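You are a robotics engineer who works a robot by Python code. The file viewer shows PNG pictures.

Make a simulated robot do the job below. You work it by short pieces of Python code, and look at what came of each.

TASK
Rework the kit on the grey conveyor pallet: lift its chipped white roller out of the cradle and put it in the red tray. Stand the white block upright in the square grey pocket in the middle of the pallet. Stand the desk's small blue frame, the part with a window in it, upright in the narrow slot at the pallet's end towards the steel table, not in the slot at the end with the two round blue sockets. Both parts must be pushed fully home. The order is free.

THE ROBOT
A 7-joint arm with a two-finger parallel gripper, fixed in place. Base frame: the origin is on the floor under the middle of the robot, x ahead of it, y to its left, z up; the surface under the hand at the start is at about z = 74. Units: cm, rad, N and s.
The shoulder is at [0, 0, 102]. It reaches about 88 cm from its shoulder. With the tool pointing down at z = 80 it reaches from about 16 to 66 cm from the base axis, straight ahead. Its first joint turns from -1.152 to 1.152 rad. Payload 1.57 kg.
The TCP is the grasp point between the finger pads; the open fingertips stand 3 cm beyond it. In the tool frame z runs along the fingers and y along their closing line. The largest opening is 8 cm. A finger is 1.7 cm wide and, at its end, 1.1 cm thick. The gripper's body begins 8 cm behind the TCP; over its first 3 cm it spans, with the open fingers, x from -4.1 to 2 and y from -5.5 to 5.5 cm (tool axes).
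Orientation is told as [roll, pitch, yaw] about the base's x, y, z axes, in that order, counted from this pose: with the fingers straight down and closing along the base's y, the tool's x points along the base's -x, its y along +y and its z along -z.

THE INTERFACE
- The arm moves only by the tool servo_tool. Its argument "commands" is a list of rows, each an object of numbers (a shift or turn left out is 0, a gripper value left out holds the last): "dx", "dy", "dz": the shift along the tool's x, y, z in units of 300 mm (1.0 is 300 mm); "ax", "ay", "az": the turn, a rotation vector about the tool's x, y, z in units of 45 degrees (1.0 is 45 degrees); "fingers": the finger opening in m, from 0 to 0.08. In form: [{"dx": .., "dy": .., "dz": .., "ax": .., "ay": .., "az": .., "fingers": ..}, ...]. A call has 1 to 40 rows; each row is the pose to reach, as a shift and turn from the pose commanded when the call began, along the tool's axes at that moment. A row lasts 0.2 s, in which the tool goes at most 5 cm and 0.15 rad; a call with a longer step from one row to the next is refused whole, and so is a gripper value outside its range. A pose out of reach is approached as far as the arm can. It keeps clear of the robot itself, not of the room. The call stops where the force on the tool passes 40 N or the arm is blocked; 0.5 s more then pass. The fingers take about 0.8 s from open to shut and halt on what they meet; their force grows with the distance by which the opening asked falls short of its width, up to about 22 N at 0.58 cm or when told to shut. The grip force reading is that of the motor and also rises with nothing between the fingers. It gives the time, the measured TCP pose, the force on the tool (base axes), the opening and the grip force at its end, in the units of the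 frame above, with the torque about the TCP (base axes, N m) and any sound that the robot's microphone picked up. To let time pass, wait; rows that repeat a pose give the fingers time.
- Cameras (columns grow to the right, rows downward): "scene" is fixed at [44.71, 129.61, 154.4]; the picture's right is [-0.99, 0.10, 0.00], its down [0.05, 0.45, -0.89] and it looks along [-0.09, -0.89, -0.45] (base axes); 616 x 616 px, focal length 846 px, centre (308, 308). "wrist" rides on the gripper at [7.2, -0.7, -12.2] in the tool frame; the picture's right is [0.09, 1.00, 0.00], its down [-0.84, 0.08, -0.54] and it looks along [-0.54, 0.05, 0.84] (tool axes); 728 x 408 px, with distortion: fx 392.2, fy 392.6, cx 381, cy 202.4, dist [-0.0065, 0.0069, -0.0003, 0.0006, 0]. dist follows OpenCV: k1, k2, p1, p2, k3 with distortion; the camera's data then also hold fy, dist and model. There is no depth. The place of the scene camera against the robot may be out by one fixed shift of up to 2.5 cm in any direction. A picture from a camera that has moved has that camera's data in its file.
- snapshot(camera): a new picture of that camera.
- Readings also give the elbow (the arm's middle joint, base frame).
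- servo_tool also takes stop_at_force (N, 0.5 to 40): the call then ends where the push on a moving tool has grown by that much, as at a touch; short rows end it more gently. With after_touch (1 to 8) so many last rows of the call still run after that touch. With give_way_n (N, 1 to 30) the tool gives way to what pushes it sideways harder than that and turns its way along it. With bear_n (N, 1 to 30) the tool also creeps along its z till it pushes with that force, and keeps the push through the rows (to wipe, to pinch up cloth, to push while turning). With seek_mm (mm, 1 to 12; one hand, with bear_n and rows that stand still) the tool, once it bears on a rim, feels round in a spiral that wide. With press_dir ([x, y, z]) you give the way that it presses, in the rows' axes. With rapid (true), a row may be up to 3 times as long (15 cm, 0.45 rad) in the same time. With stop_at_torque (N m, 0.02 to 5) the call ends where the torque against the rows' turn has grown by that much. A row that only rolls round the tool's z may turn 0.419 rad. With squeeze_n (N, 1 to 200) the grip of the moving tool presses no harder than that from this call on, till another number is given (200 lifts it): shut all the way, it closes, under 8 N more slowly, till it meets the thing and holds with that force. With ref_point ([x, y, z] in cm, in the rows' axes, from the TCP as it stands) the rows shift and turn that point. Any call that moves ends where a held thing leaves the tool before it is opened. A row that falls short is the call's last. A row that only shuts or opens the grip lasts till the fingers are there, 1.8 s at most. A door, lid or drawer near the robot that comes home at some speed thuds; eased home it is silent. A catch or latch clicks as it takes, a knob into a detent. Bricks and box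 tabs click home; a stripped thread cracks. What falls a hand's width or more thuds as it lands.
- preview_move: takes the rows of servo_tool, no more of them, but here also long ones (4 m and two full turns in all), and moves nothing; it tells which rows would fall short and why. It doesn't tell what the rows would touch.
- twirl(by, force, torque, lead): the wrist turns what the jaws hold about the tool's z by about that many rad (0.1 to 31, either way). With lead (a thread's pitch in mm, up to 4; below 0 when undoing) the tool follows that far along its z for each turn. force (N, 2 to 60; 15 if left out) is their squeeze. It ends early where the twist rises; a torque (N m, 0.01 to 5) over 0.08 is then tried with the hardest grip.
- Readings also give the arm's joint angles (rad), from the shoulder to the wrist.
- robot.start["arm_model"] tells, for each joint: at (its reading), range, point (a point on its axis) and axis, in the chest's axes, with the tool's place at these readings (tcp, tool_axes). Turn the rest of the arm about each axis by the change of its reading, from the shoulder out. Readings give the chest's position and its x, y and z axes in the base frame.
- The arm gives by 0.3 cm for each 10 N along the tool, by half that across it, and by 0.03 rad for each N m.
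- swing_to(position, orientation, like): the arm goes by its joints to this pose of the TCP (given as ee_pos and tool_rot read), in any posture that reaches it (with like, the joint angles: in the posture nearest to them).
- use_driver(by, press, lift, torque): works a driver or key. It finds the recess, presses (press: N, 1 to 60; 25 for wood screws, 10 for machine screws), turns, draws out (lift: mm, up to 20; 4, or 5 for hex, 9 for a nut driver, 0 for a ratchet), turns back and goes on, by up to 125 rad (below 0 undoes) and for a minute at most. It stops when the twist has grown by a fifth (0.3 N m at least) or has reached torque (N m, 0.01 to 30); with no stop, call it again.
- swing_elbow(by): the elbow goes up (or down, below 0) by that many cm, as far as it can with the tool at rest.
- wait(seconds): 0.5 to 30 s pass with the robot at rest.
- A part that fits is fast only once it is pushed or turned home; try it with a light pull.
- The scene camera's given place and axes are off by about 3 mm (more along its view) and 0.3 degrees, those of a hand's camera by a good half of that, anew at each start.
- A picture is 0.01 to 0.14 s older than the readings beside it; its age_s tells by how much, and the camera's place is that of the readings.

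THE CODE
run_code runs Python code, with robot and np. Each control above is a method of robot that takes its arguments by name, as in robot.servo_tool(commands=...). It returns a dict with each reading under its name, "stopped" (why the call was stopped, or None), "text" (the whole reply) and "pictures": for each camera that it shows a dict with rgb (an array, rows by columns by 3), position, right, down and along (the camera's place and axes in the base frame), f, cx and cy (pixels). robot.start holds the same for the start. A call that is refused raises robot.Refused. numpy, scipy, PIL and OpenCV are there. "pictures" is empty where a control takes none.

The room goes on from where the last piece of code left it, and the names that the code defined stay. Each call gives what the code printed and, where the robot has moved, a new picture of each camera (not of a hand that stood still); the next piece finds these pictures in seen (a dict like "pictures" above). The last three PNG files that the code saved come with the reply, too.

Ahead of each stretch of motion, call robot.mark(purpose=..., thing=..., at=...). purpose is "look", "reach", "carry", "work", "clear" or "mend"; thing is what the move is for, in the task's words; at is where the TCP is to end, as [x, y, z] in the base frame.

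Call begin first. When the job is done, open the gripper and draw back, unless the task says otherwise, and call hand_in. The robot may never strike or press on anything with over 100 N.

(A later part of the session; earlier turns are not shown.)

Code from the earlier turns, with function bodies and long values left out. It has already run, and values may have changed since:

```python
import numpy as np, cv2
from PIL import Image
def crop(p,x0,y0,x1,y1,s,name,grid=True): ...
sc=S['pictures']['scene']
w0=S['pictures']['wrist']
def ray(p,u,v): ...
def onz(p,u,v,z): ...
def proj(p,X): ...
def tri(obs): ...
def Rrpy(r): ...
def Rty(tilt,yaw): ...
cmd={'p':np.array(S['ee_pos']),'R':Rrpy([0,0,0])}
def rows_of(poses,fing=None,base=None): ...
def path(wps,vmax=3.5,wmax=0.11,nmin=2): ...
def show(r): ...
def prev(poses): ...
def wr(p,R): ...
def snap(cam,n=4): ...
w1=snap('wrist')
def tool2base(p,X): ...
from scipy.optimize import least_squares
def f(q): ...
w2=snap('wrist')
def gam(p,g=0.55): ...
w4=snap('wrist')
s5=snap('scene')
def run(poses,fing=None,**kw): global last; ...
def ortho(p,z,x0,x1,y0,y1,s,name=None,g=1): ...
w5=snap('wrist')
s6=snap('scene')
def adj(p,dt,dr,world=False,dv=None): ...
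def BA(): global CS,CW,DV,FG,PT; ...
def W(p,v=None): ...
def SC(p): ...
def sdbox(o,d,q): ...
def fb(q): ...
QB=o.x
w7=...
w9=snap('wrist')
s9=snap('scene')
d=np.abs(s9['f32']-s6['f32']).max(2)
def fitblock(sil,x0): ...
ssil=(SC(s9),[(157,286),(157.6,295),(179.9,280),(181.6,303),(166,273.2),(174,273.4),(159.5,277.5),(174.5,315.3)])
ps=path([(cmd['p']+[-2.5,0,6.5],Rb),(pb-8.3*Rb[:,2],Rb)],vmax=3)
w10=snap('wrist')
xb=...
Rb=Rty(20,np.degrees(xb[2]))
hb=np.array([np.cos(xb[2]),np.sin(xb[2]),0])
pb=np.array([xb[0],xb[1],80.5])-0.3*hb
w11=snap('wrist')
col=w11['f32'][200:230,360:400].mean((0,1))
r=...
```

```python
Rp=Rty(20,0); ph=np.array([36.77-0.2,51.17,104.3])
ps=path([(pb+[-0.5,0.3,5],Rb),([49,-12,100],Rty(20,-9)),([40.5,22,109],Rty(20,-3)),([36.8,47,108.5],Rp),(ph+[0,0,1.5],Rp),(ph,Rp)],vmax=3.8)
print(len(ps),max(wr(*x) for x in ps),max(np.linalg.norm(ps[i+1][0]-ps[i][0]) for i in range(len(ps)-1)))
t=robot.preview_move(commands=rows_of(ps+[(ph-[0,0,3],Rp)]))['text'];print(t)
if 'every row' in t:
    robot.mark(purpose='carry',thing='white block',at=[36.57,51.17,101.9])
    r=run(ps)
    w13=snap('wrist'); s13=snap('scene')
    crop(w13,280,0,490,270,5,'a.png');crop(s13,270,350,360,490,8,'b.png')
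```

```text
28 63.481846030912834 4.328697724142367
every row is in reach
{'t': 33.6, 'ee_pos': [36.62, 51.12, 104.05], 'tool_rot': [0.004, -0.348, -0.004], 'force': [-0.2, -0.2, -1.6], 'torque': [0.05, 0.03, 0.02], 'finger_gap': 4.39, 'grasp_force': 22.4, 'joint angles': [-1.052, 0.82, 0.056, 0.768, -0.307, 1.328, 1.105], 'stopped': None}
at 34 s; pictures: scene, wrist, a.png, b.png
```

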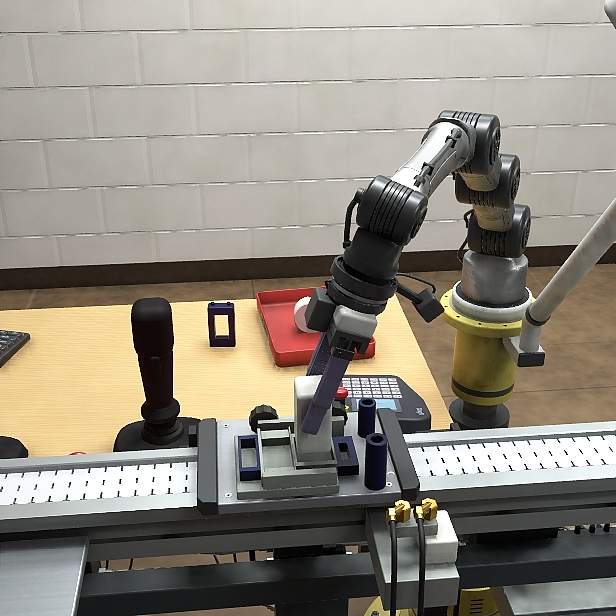

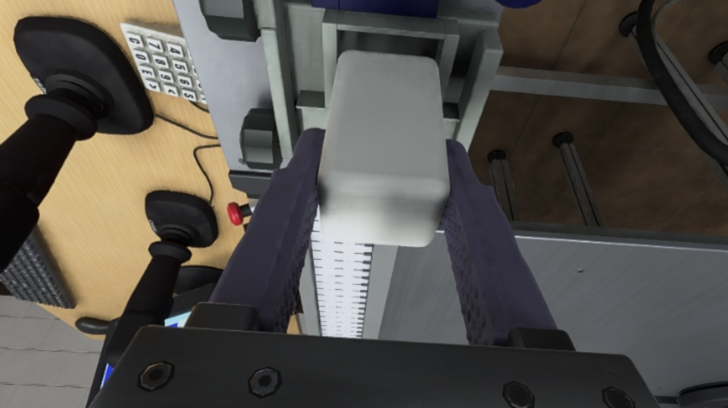

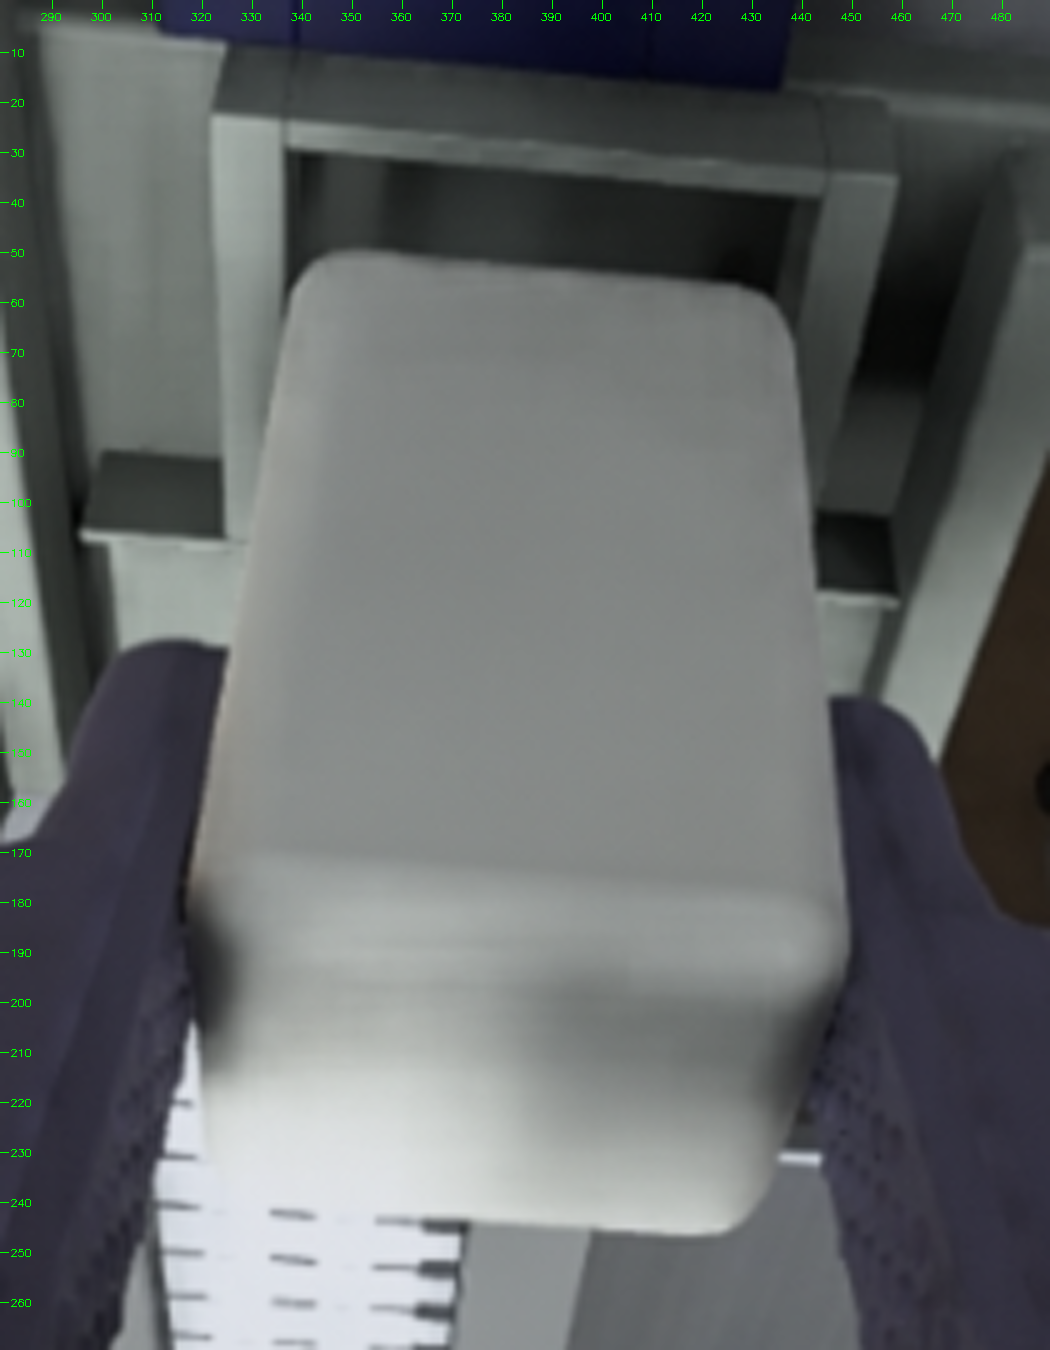

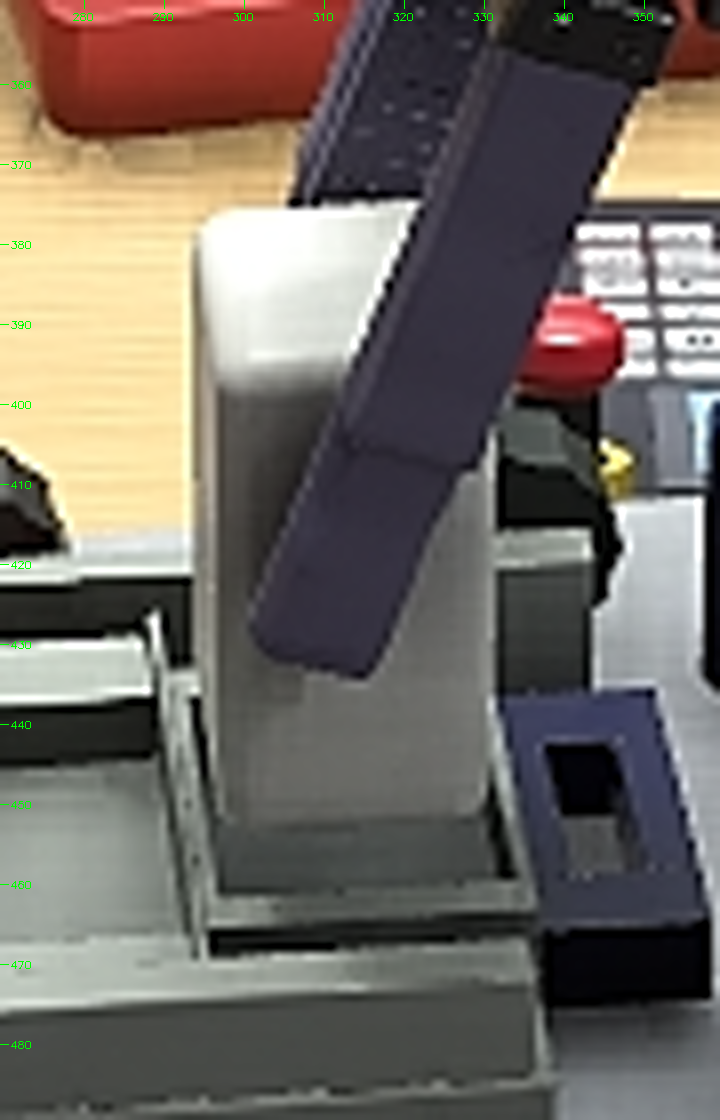

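```python
c=W(w13)
print('pocket corners',onz(c,336.6,29,97),onz(c,444,38.7,97),onz(c,322,22.2,97),onz(c,459,34.7,97),onz(c,324.6,106,97))
print(tri([(c,336.6,29),(W(w4,'w4'),546.6,94.8)]),tri([(c,444,38.7),(W(w4,'w4'),506.7,174)]))
sil=[(c,[(356,49.6),(390,52.7),(423,56),(336,68),(328.5,112),(319.3,165),(439,76),(443.6,125),(448.5,175),(340,241),(380,244),(415,246.5)]),
(SC(s13),[(293.9,385),(293.9,405),(293.9,425),(331.3,410),(330.9,440),(302,452.8),(324,451.4),(300,375.7),(318,374.8)])]
def g(x):
    q=QB.copy();q[[0,1,3]]=x[:3];q[2]=x[3]+7.66;q[6]=x[3];q[4]=x[4];q[5]=x[5]; return [sdbox(*ray(c,*uv),q)*c['f'] for c,L in sil for uv in L]
o=least_squares(lambda x:g(x-1),np.array([36.8,51.1,0,97.8,3.67,4.32])+1,diff_step=1e-4,x_scale='jac');print(o.x-1,np.degrees(o.x[2]-1),o.fun)
```

```text
pocket corners [34.74 48.72 97.  ] [34.72 53.43 97.  ] [34.49 48.1  97.  ] [34.47 54.04 97.  ] [39.01 48.06 97.  ]
(array([34.74, 48.75, 97.05]), [0.04, 0.04]) (array([34.71, 53.44, 97.04]), [0.02, 0.02])
[36.88 51.05 -0.   97.73  3.77  4.35] -0.27715181425220325 [-0.1   0.06 -0.08  0.03  0.06  0.22  0.08 -0.09 -0.07  0.1   0.23  0.24 -0.49 -0.28 -0.07  0.11  0.1   0.18  0.13 -0.72 -0.77]
at 34 s; pictures: none, as the robot has not moved
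```

```python
robot.mark(purpose='work',thing='white block',at=[36.54,51.15,101.9])
p0=cmd['p'].copy()
ps=[(p0+[-0.08,0.03,-d],Rp) for d in (0.25,0.55,0.9,1.25,1.6,1.85,2.05,2.2,2.35,2.5,2.62,2.74,2.86,2.98,3.1)]
r=run(ps,stop_at_force=9)
w14=snap('wrist'); s14=snap('scene')
crop(w14,280,0,490,270,5,'a.png');crop(s14,270,350,360,490,8,'b.png')
```

```text
! t: 36.6
ee_pos: [36.53, 51.08, 102.17]
tool_rot: [0.002, -0.348, -0.004]
force: [-1.7, -0.6, 0.3]
torque: [0.0, -0.02, 0.01]
finger_gap: 4.39
grasp_force: 21.8
joint angles: [-1.056, 0.81, 0.089, 0.808, -0.316, 1.272, 1.127]
elbow: [14.6, 25.69, 123.88]
joints allow a turn about the tool's z of: [1.92, -4.014]
chest position: [0.16, 0.01, 102.11]
chest axes: [[1.0, 0.0, 0.0], [0.0, 1.0, 0.0], [0.0, 0.0, 1.0]]
stopped in row 12: the force on the tool changed by as much as was asked; the commanded pose now lies on the row's line, as far along as the tool got
at 37 s; pictures: scene, wrist, a.png, b.png
```

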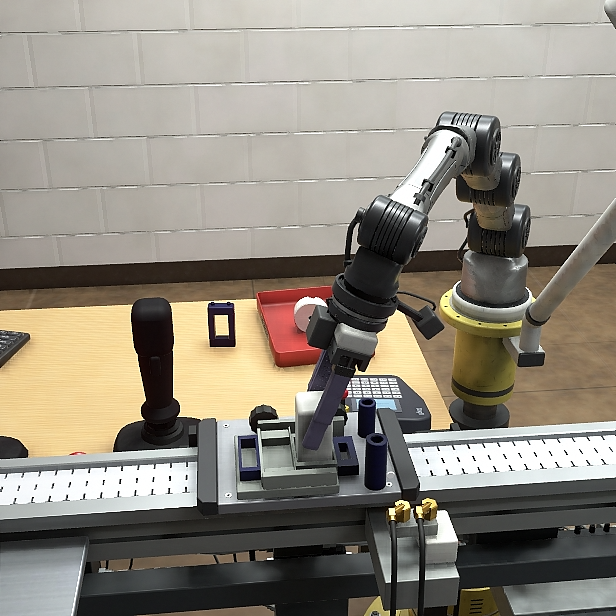

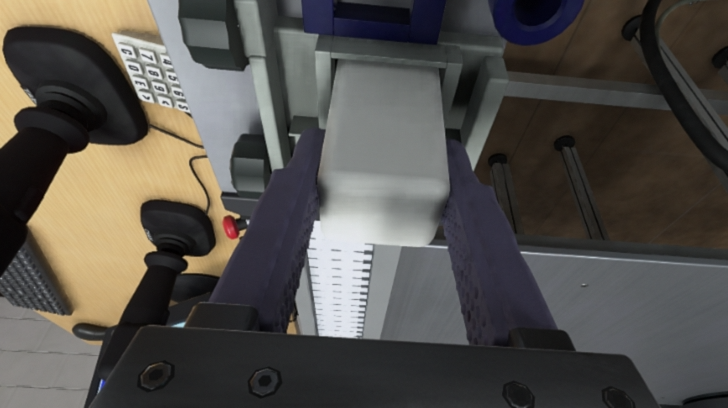

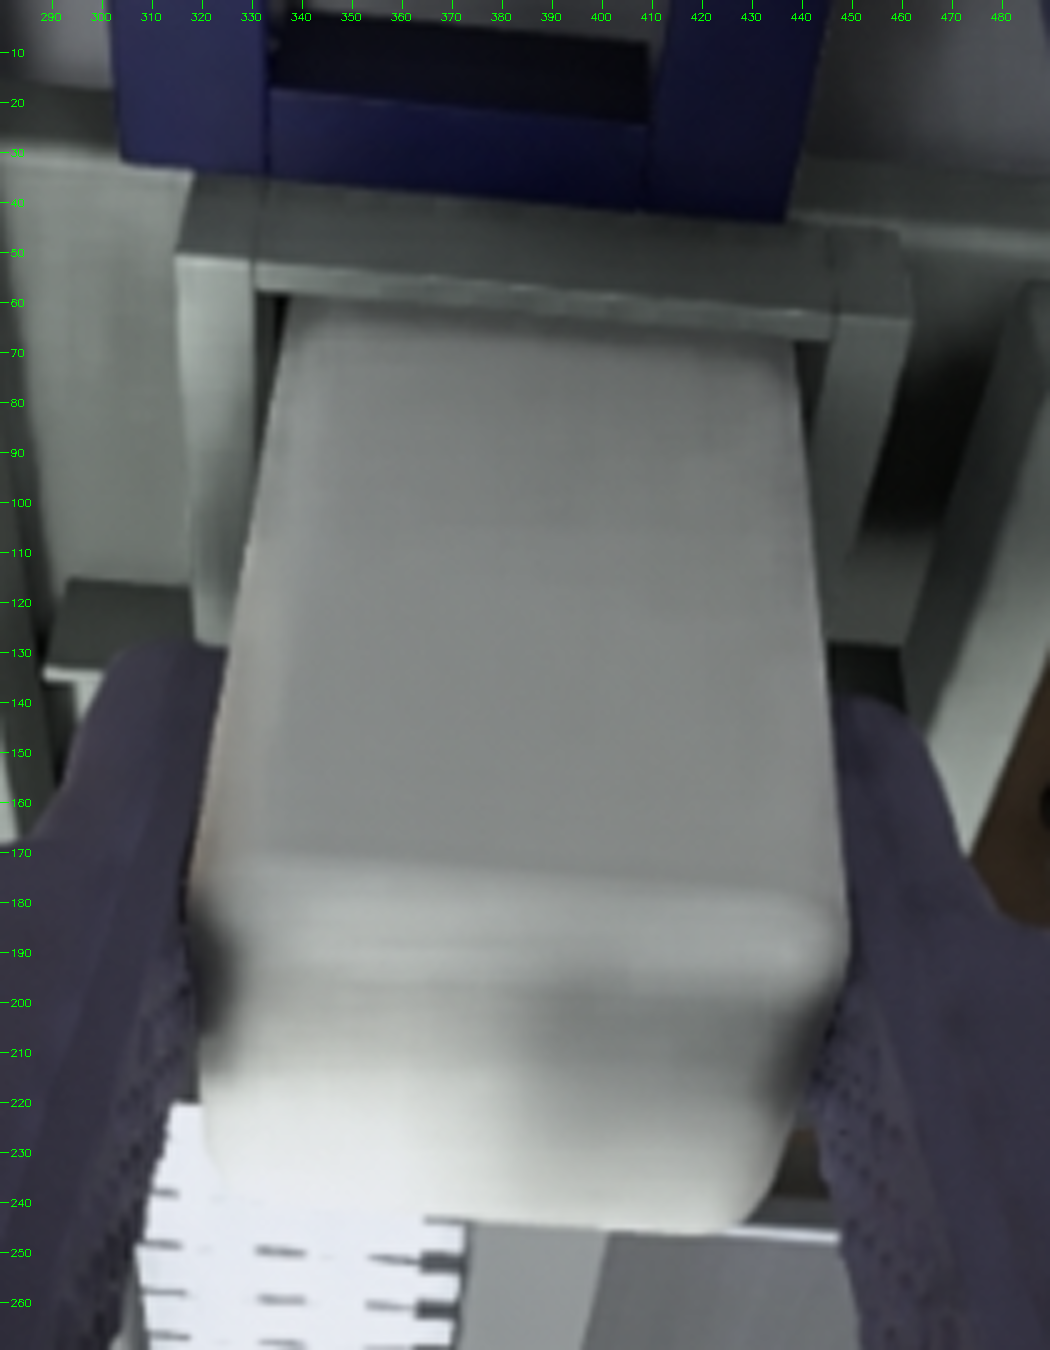

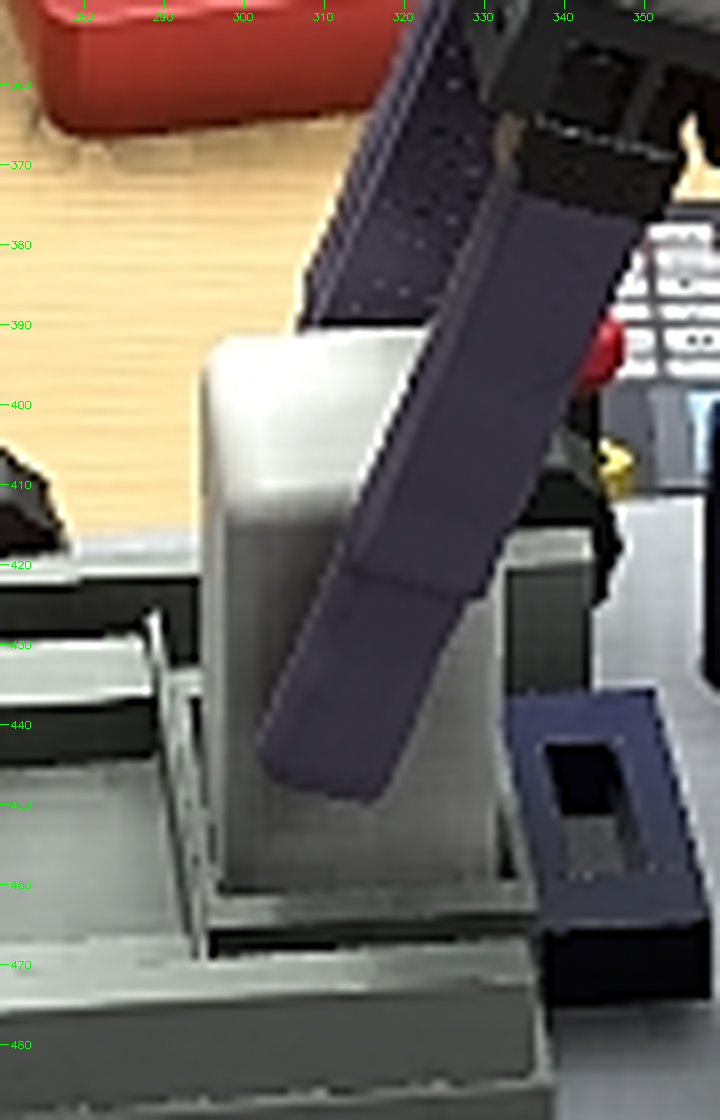

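```python
def ony(p,u,v,y):
    o,d=ray(p,u,v); return o+d*(y-o[1])/d[1]
def onx(p,u,v,x):
    o,d=ray(p,u,v); return o+d*(x-o[0])/d[0]
from scipy.ndimage import map_coordinates, gaussian_filter1d
def edge(c,A,B,n,w=0.3,ch=None):
    A,B,n=map(lambda a:np.array(a,float),(A,B,n)); ts=np.arange(-w,w,.005); L=A+np.outer(np.linspace(0,1,60),B-A)
    im=c['f32'].mean(2) if ch is None else c['f32'][...,ch]
    uv=proj(c,(L[None]+ts[:,None,None]*n).reshape(-1,3))
    pr=map_coordinates(im,[uv[:,1],uv[:,0]],order=3).reshape(len(ts),-1).mean(1)
    g=gaussian_filter1d(pr,3,order=1); return round(float(ts[np.argmax(np.abs(g))]),3)
for nm,c in (('w1',W(w1,'w1')),('w2',W(w2,'w2')),('w4',W(w4,'w4'))):
    y=53.52+edge(c,[35,53.52,97],[36.8,53.52,97],[0,1,0]); print(nm,y,95.6+edge(c,[35,y,95.6],[36.8,y,95.6],[0,0,1],.5))
    y=53.83+edge(c,[44.4,53.83,97],[44.75,53.83,97],[0,1,0],ch=2); print(nm,' slot',y,95.6+edge(c,[44.4,y,95.6],[44.75,y,95.6],[0,0,1],.5))
c=SC(s5);y=48.82+edge(c,[35.1,48.82,97],[38.5,48.82,97],[0,1,0]); print('s',y,95.6+edge(c,[35.1,y,95.6],[38.5,y,95.6],[0,0,1],.5))
for nm,s,z in (('13',s13,105.39),('14',s14,103.45)):
    print(nm,z+edge(SC(s),[36,49.0,z],[38,49.0,z],[0,0,1],.5))
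c=W(w14);print(onz(c,330.4,57.3,97),onz(c,445.3,67.6,97),tri([(c,330.4,57.3),(W(w4,'w4'),546.6,94.8)]))
```

```text
w1 53.545 95.66999999999999
w1  slot 53.785 95.75999999999999
w2 53.545 95.645
w2  slot 53.8 95.72999999999999
w4 53.52 95.655
w4  slot 53.795 95.69999999999999
s 48.845 95.655
13 105.19500000000001
14 103.175
[34.87 48.63 97.  ] [34.86 53.35 97.  ] (array([34.8 , 48.68, 97.16]), [0.04, 0.04])
at 37 s; pictures: none, as the robot has not moved
```

```python
robot.mark(purpose='clear',thing='white block',at=[35.8,47,109.5])
p0=cmd['p'].copy()
ps=path([(p0+[-0.7,0,5.2],Rp),([35.8,47,109.5],Rp)],vmax=2.8)
r=run([(p0,Rp)]+ps,fing=0.06)
w15=snap('wrist')
yf=np.radians(-5.3);Rf=Rty(28,np.degrees(yf)); hf=np.array([np.cos(yf),np.sin(yf),0]); pf=np.array([47.04,-14.92,81.9])-0.1*hf
if not r['stopped']:
    robot.mark(purpose='reach',thing='small blue frame',at=pf.tolist())
    r=run(path([([37.5,28,109],Rty(22,-1)),([41.3,-7,96],Rty(27,-5)),(pf-8*Rf[:,2],Rf)],vmax=3.8))
    w16=snap('wrist'); s16=snap('scene')
    crop(gam(w16),330,0,440,170,7,'a.png');crop(s16,225,380,365,510,8,'b.png')
```

```text
{'t': 38.7, 'ee_pos': [35.62, 46.93, 109.56], 'tool_rot': [0.002, -0.348, -0.004], 'force': [-0.1, 0.7, -0.4], 'torque': [0.02, -0.03, 0.03], 'finger_gap': 6.0, 'grasp_force': 0.1, 'joint angles': [-1.03, 0.656, 0.066, 0.887, -0.304, 1.356, 1.072], 'stopped': None}
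{'t': 43.0, 'ee_pos': [43.15, -14.66, 88.94], 'tool_rot': [0.0, -0.487, -0.088], 'force': [-0.5, -0.8, 0.3], 'torque': [0.01, 0.03, 0.02], 'finger_gap': 6.0, 'grasp_force': 0.1, 'joint angles': [0.396, -0.021, 0.908, 1.607, 0.675, 0.229, -0.937], 'stopped': None}
at 43 s; pictures: scene, wrist, a.png, b.png
```

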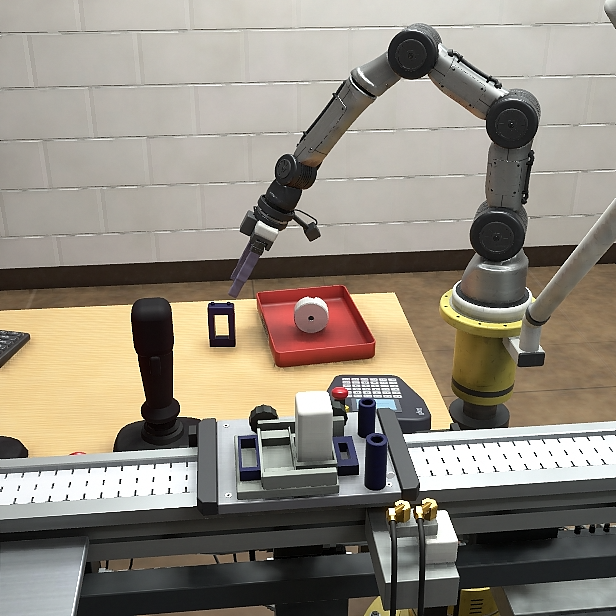

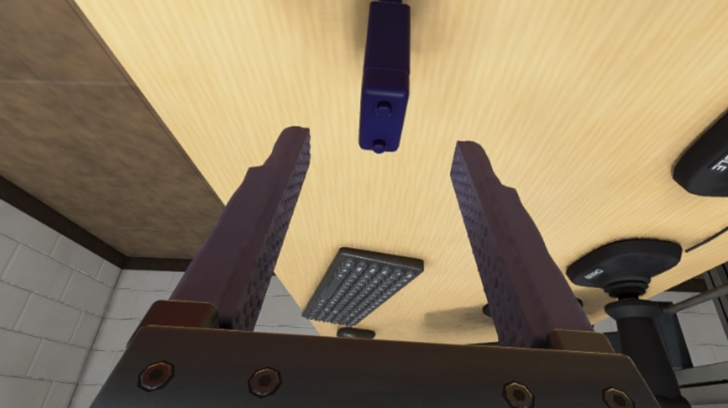

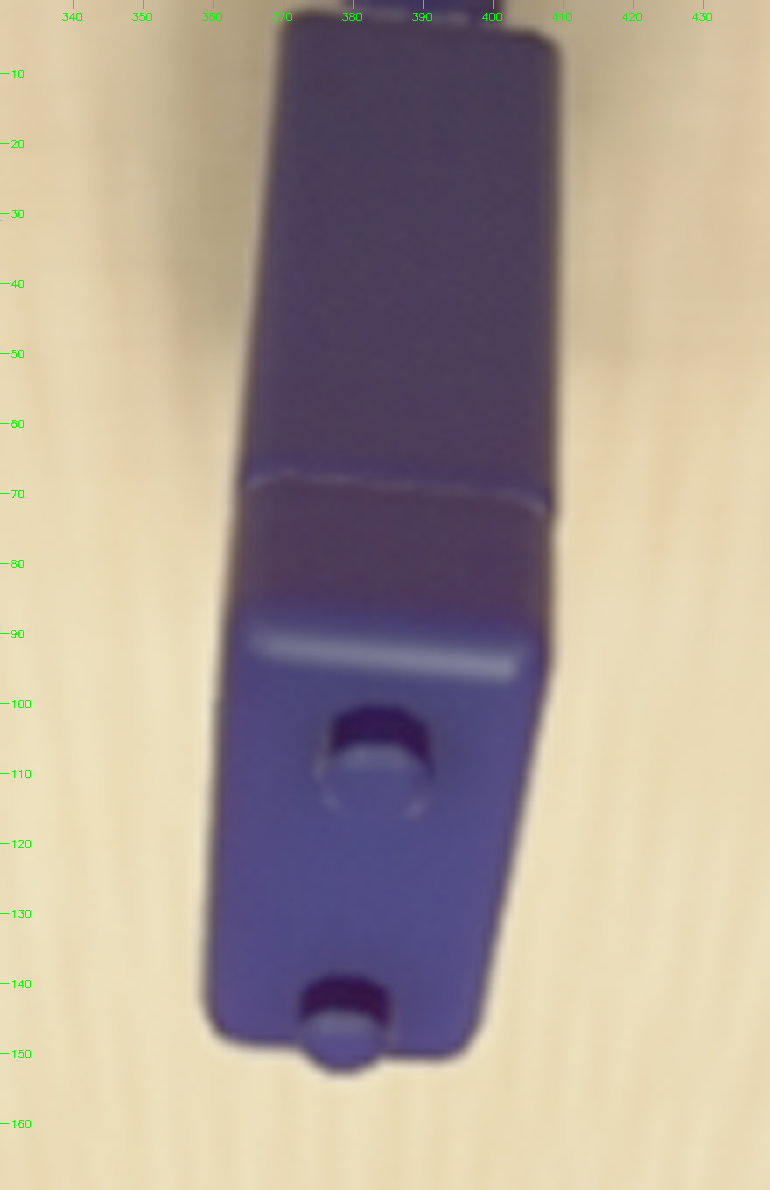

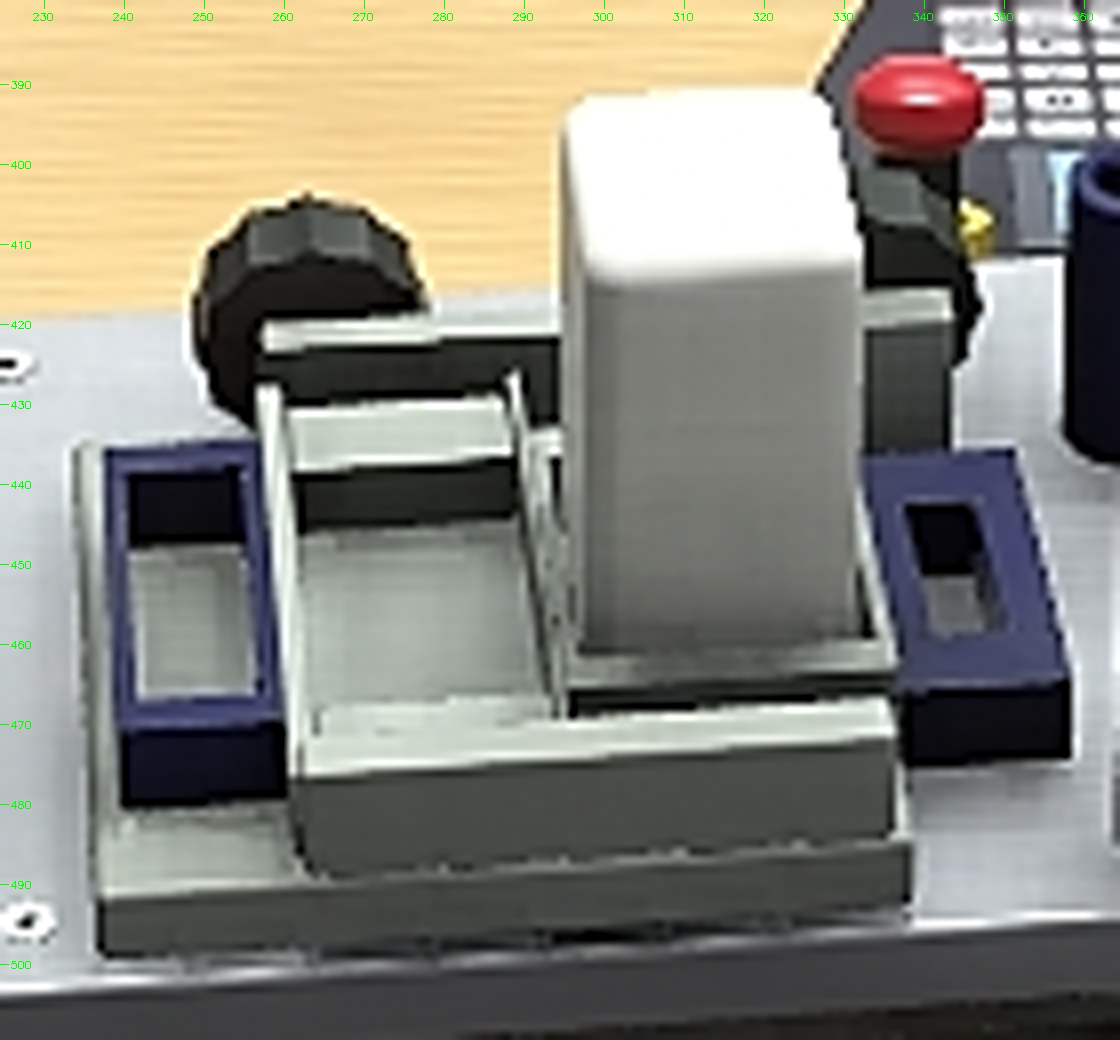

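```python
c=W(w16)
a=onz(c,383,111,83.2);b=onz(c,378.6,148.2,83.2);print(a,b,np.degrees(np.arctan2(*(b-a)[[1,0]])))
L=[onz(c,*uv,82.7) for uv in [(361,100),(358.7,140),(407.2,100),(399,143)]];print(np.array(L))
print(np.degrees(np.arctan2(*(L[1]-L[0])[[1,0]])),np.degrees(np.arctan2(*(L[3]-L[2])[[1,0]])))
print(tri([(c,383,111),(W(w0,'w0'),372.6,82.6),(SC(sc),228,302.6)]),tri([(c,378.6,148.2),(W(w0,'w0'),368.7,104.6),(SC(sc),212,302.6)]))
c5=W(w5,'w5');print('tongue',onz(c5,432,164.2,74.25),onz(c5,446.6,164.7,74.25),onx(c5,448.3,179,44.68))
prev(path([(pf,Rf)],vmax=1.8))
crop(gam(w15,.7),430,0,680,200,5,'a.png')
```

```text
[ 45.58 -14.94  83.2 ] [ 48.59 -15.2   83.2 ] -4.954021326373813
[[ 45.39 -16.05  82.7 ]
 [ 48.55 -16.35  82.7 ]
 [ 45.3  -13.78  82.7 ]
 [ 48.71 -14.07  82.7 ]]
-5.437109212175565 -4.992598402855141
(array([ 45.56, -14.84,  83.2 ]), [0.1, 0.1, 0.01]) (array([ 48.54, -15.12,  83.22]), [0.09, 0.09, 0.02])
tongue [ 44.64 -15.33  74.25] [ 44.72 -14.08  74.25] [ 44.68 -14.14  76.14]
every row is in reach
at 43 s; pictures: scene, wrist, a.png
```

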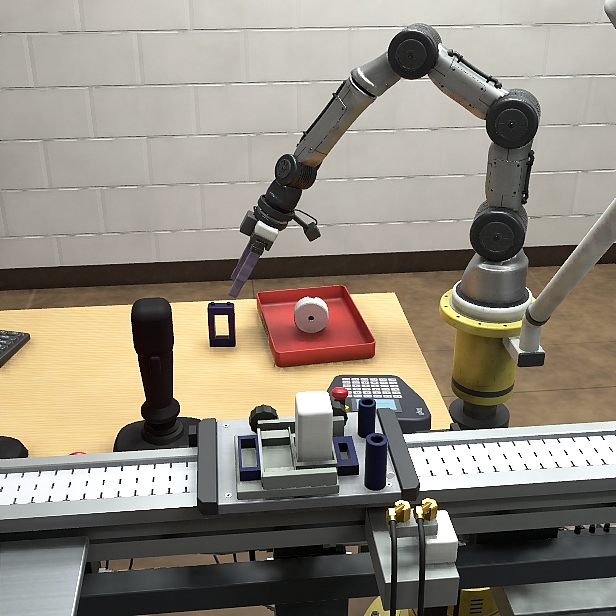

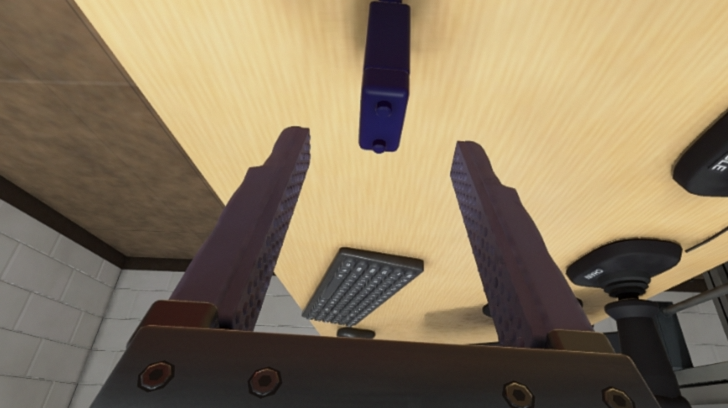

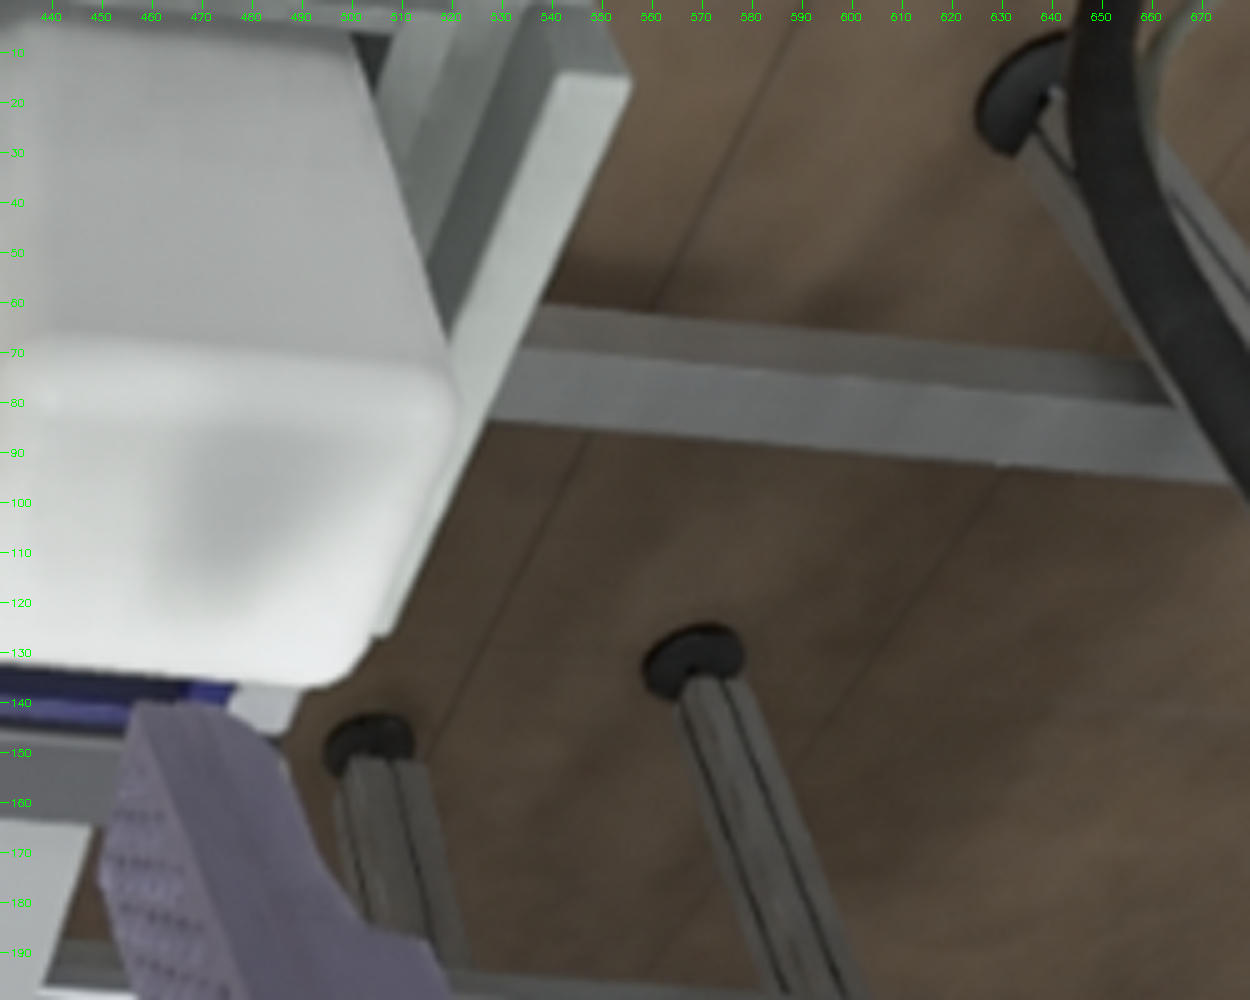

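```python
pf=np.array([47.03,-14.96,81.85])
robot.mark(purpose='reach',thing='small blue frame',at=pf.tolist())
r=run(path([(pf,Rf)],vmax=1.8),fing=0.042)
w17=snap('wrist'); col=w17['f32'][190:215,372:392].mean((0,1));print(col)
row=w17['f32'][110,330:440,0]; dk=np.where(row<80)[0]+330; print(dk.min() if len(dk) else None,dk.max() if len(dk) else None)
if not r['stopped'] and np.linalg.norm(r['force'])<3 and col[2]>col[0] and abs(dk.mean()-385.5)<7:
    r=run([(pf,Rf)],fing=0.0)
w18=snap('wrist'); s18=snap('scene')
crop(gam(w17),320,10,450,260,5,'a.png');crop(gam(w18),320,10,450,260,5,'b.png');crop(gam(s18),195,280,255,355,12,'c.png')
```

```text
{'t': 44.9, 'ee_pos': [47.03, -15.03, 81.74], 'tool_rot': [-0.003, -0.489, -0.094], 'force': [-1.0, -0.6, -0.8], 'torque': [-0.04, 0.03, -0.01], 'finger_gap': 4.18, 'grasp_force': 0.1, 'joint angles': [0.363, 0.127, 1.105, 1.318, 0.808, 0.173, -1.038], 'stopped': None}
[20.6  17.02 39.57]
356 424
{'t': 45.6, 'ee_pos': [46.98, -15.01, 81.73], 'tool_rot': [-0.003, -0.488, -0.093], 'force': [0.4, 0.2, 0.5], 'torque': [-0.02, -0.01, -0.01], 'finger_gap': 2.36, 'grasp_force': 22.2, 'joint angles': [0.363, 0.126, 1.107, 1.318, 0.808, 0.173, -1.04], 'stopped': None}
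at 46 s; pictures: scene, wrist, a.png, b.png, c.png
```

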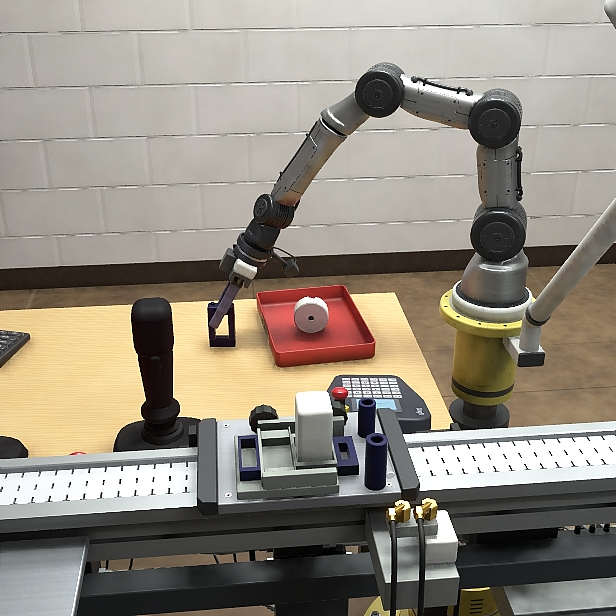

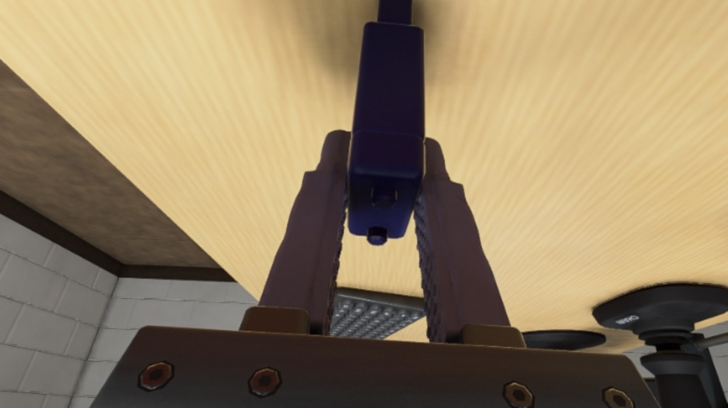

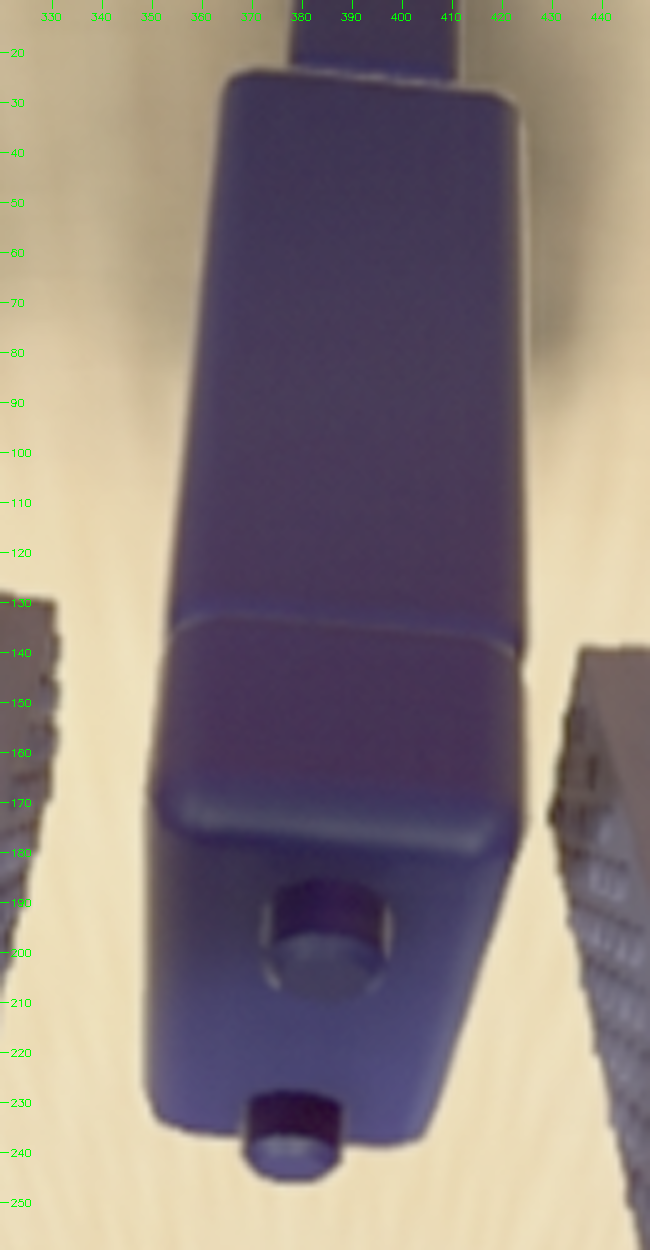

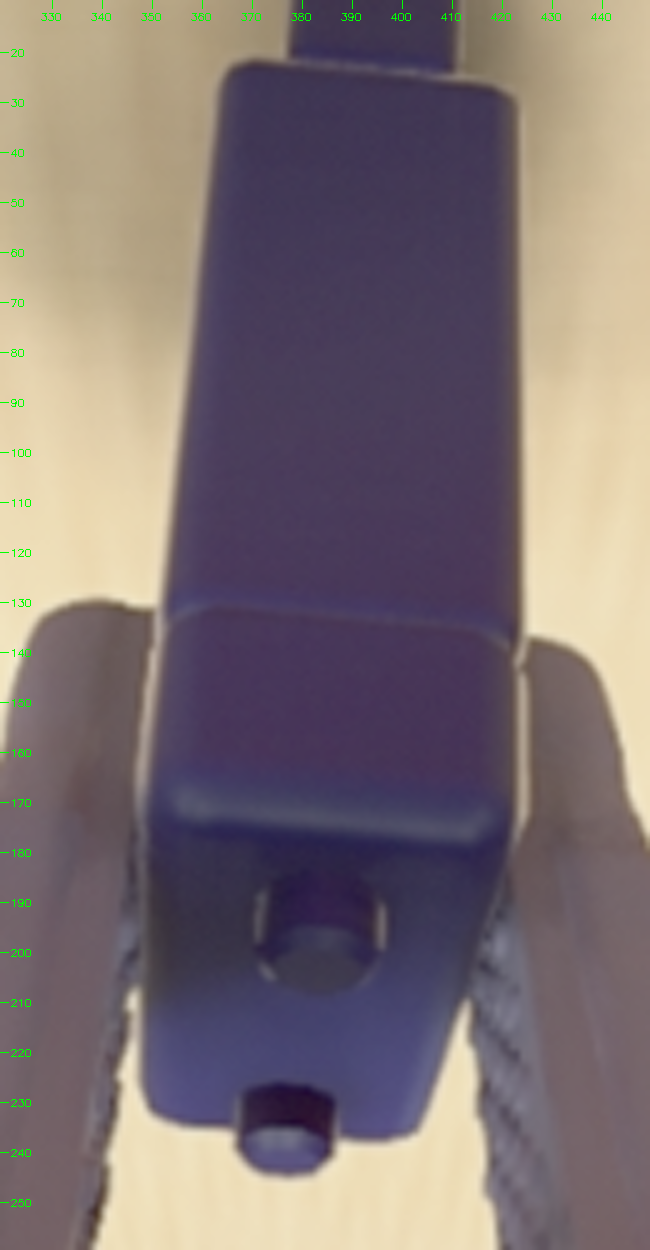

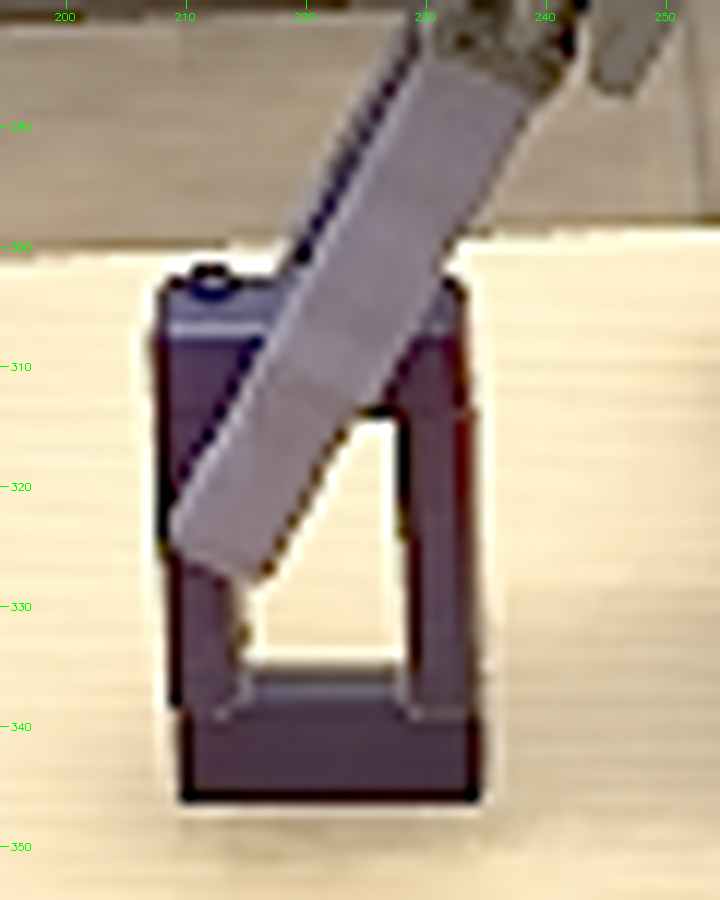

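```python
c=W(w18);a=onz(c,383.5,201.3,83.2);b=onz(c,376.7,239.5,83.2);m=(a+b)/2-w18['ee'];print(a,b,m@hf,m@[-hf[1],hf[0],0])
Rs=Rty(28,90); ph=np.array([44.03,51.13-0.08,105.5])
ps=path([(pf+[0,0.2,5],Rf),([46,0,101],Rty(28,18)),([44.3,26,110],Rty(28,62)),([44.03,47.5,109.5],Rs),(ph+[0,0,1.5],Rs),(ph,Rs)],vmax=3.6,wmax=0.1)
print(len(ps),max(wr(*x) for x in ps),max(np.linalg.norm(ps[i+1][0]-ps[i][0]) for i in range(len(ps)-1)))
t=robot.preview_move(commands=rows_of(ps+[(ph-[0,0,3],Rs)]))['text'];print(t)
if 'every row' in t:
    robot.mark(purpose='carry',thing='small blue frame',at=[44.03,51.05,103.2])
    r=run(ps)
    w19=snap('wrist'); s19=snap('scene')
    crop(gam(w19,.6),310,0,600,260,4,'a.png');crop(gam(s19,.7),220,350,300,490,8,'b.png')
```

```text
[ 45.57 -14.87  83.2 ] [ 48.53 -15.15  83.2 ] 0.06711017144846045 0.009927476098808551
25 64.61913295026618 3.959074812016581
every row is in reach
{'t': 51.0, 'ee_pos': [43.82, 51.2, 105.29], 'tool_rot': [-0.004, -0.491, 1.571], 'force': [-0.2, 0.5, -1.3], 'torque': [-0.01, 0.02, -0.02], 'finger_gap': 2.36, 'grasp_force': 22.1, 'joint angles': [-0.749, 0.846, 0.131, 0.6, 0.372, 1.236, -0.887], 'stopped': None}
at 51 s; pictures: scene, wrist, a.png, b.png
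```

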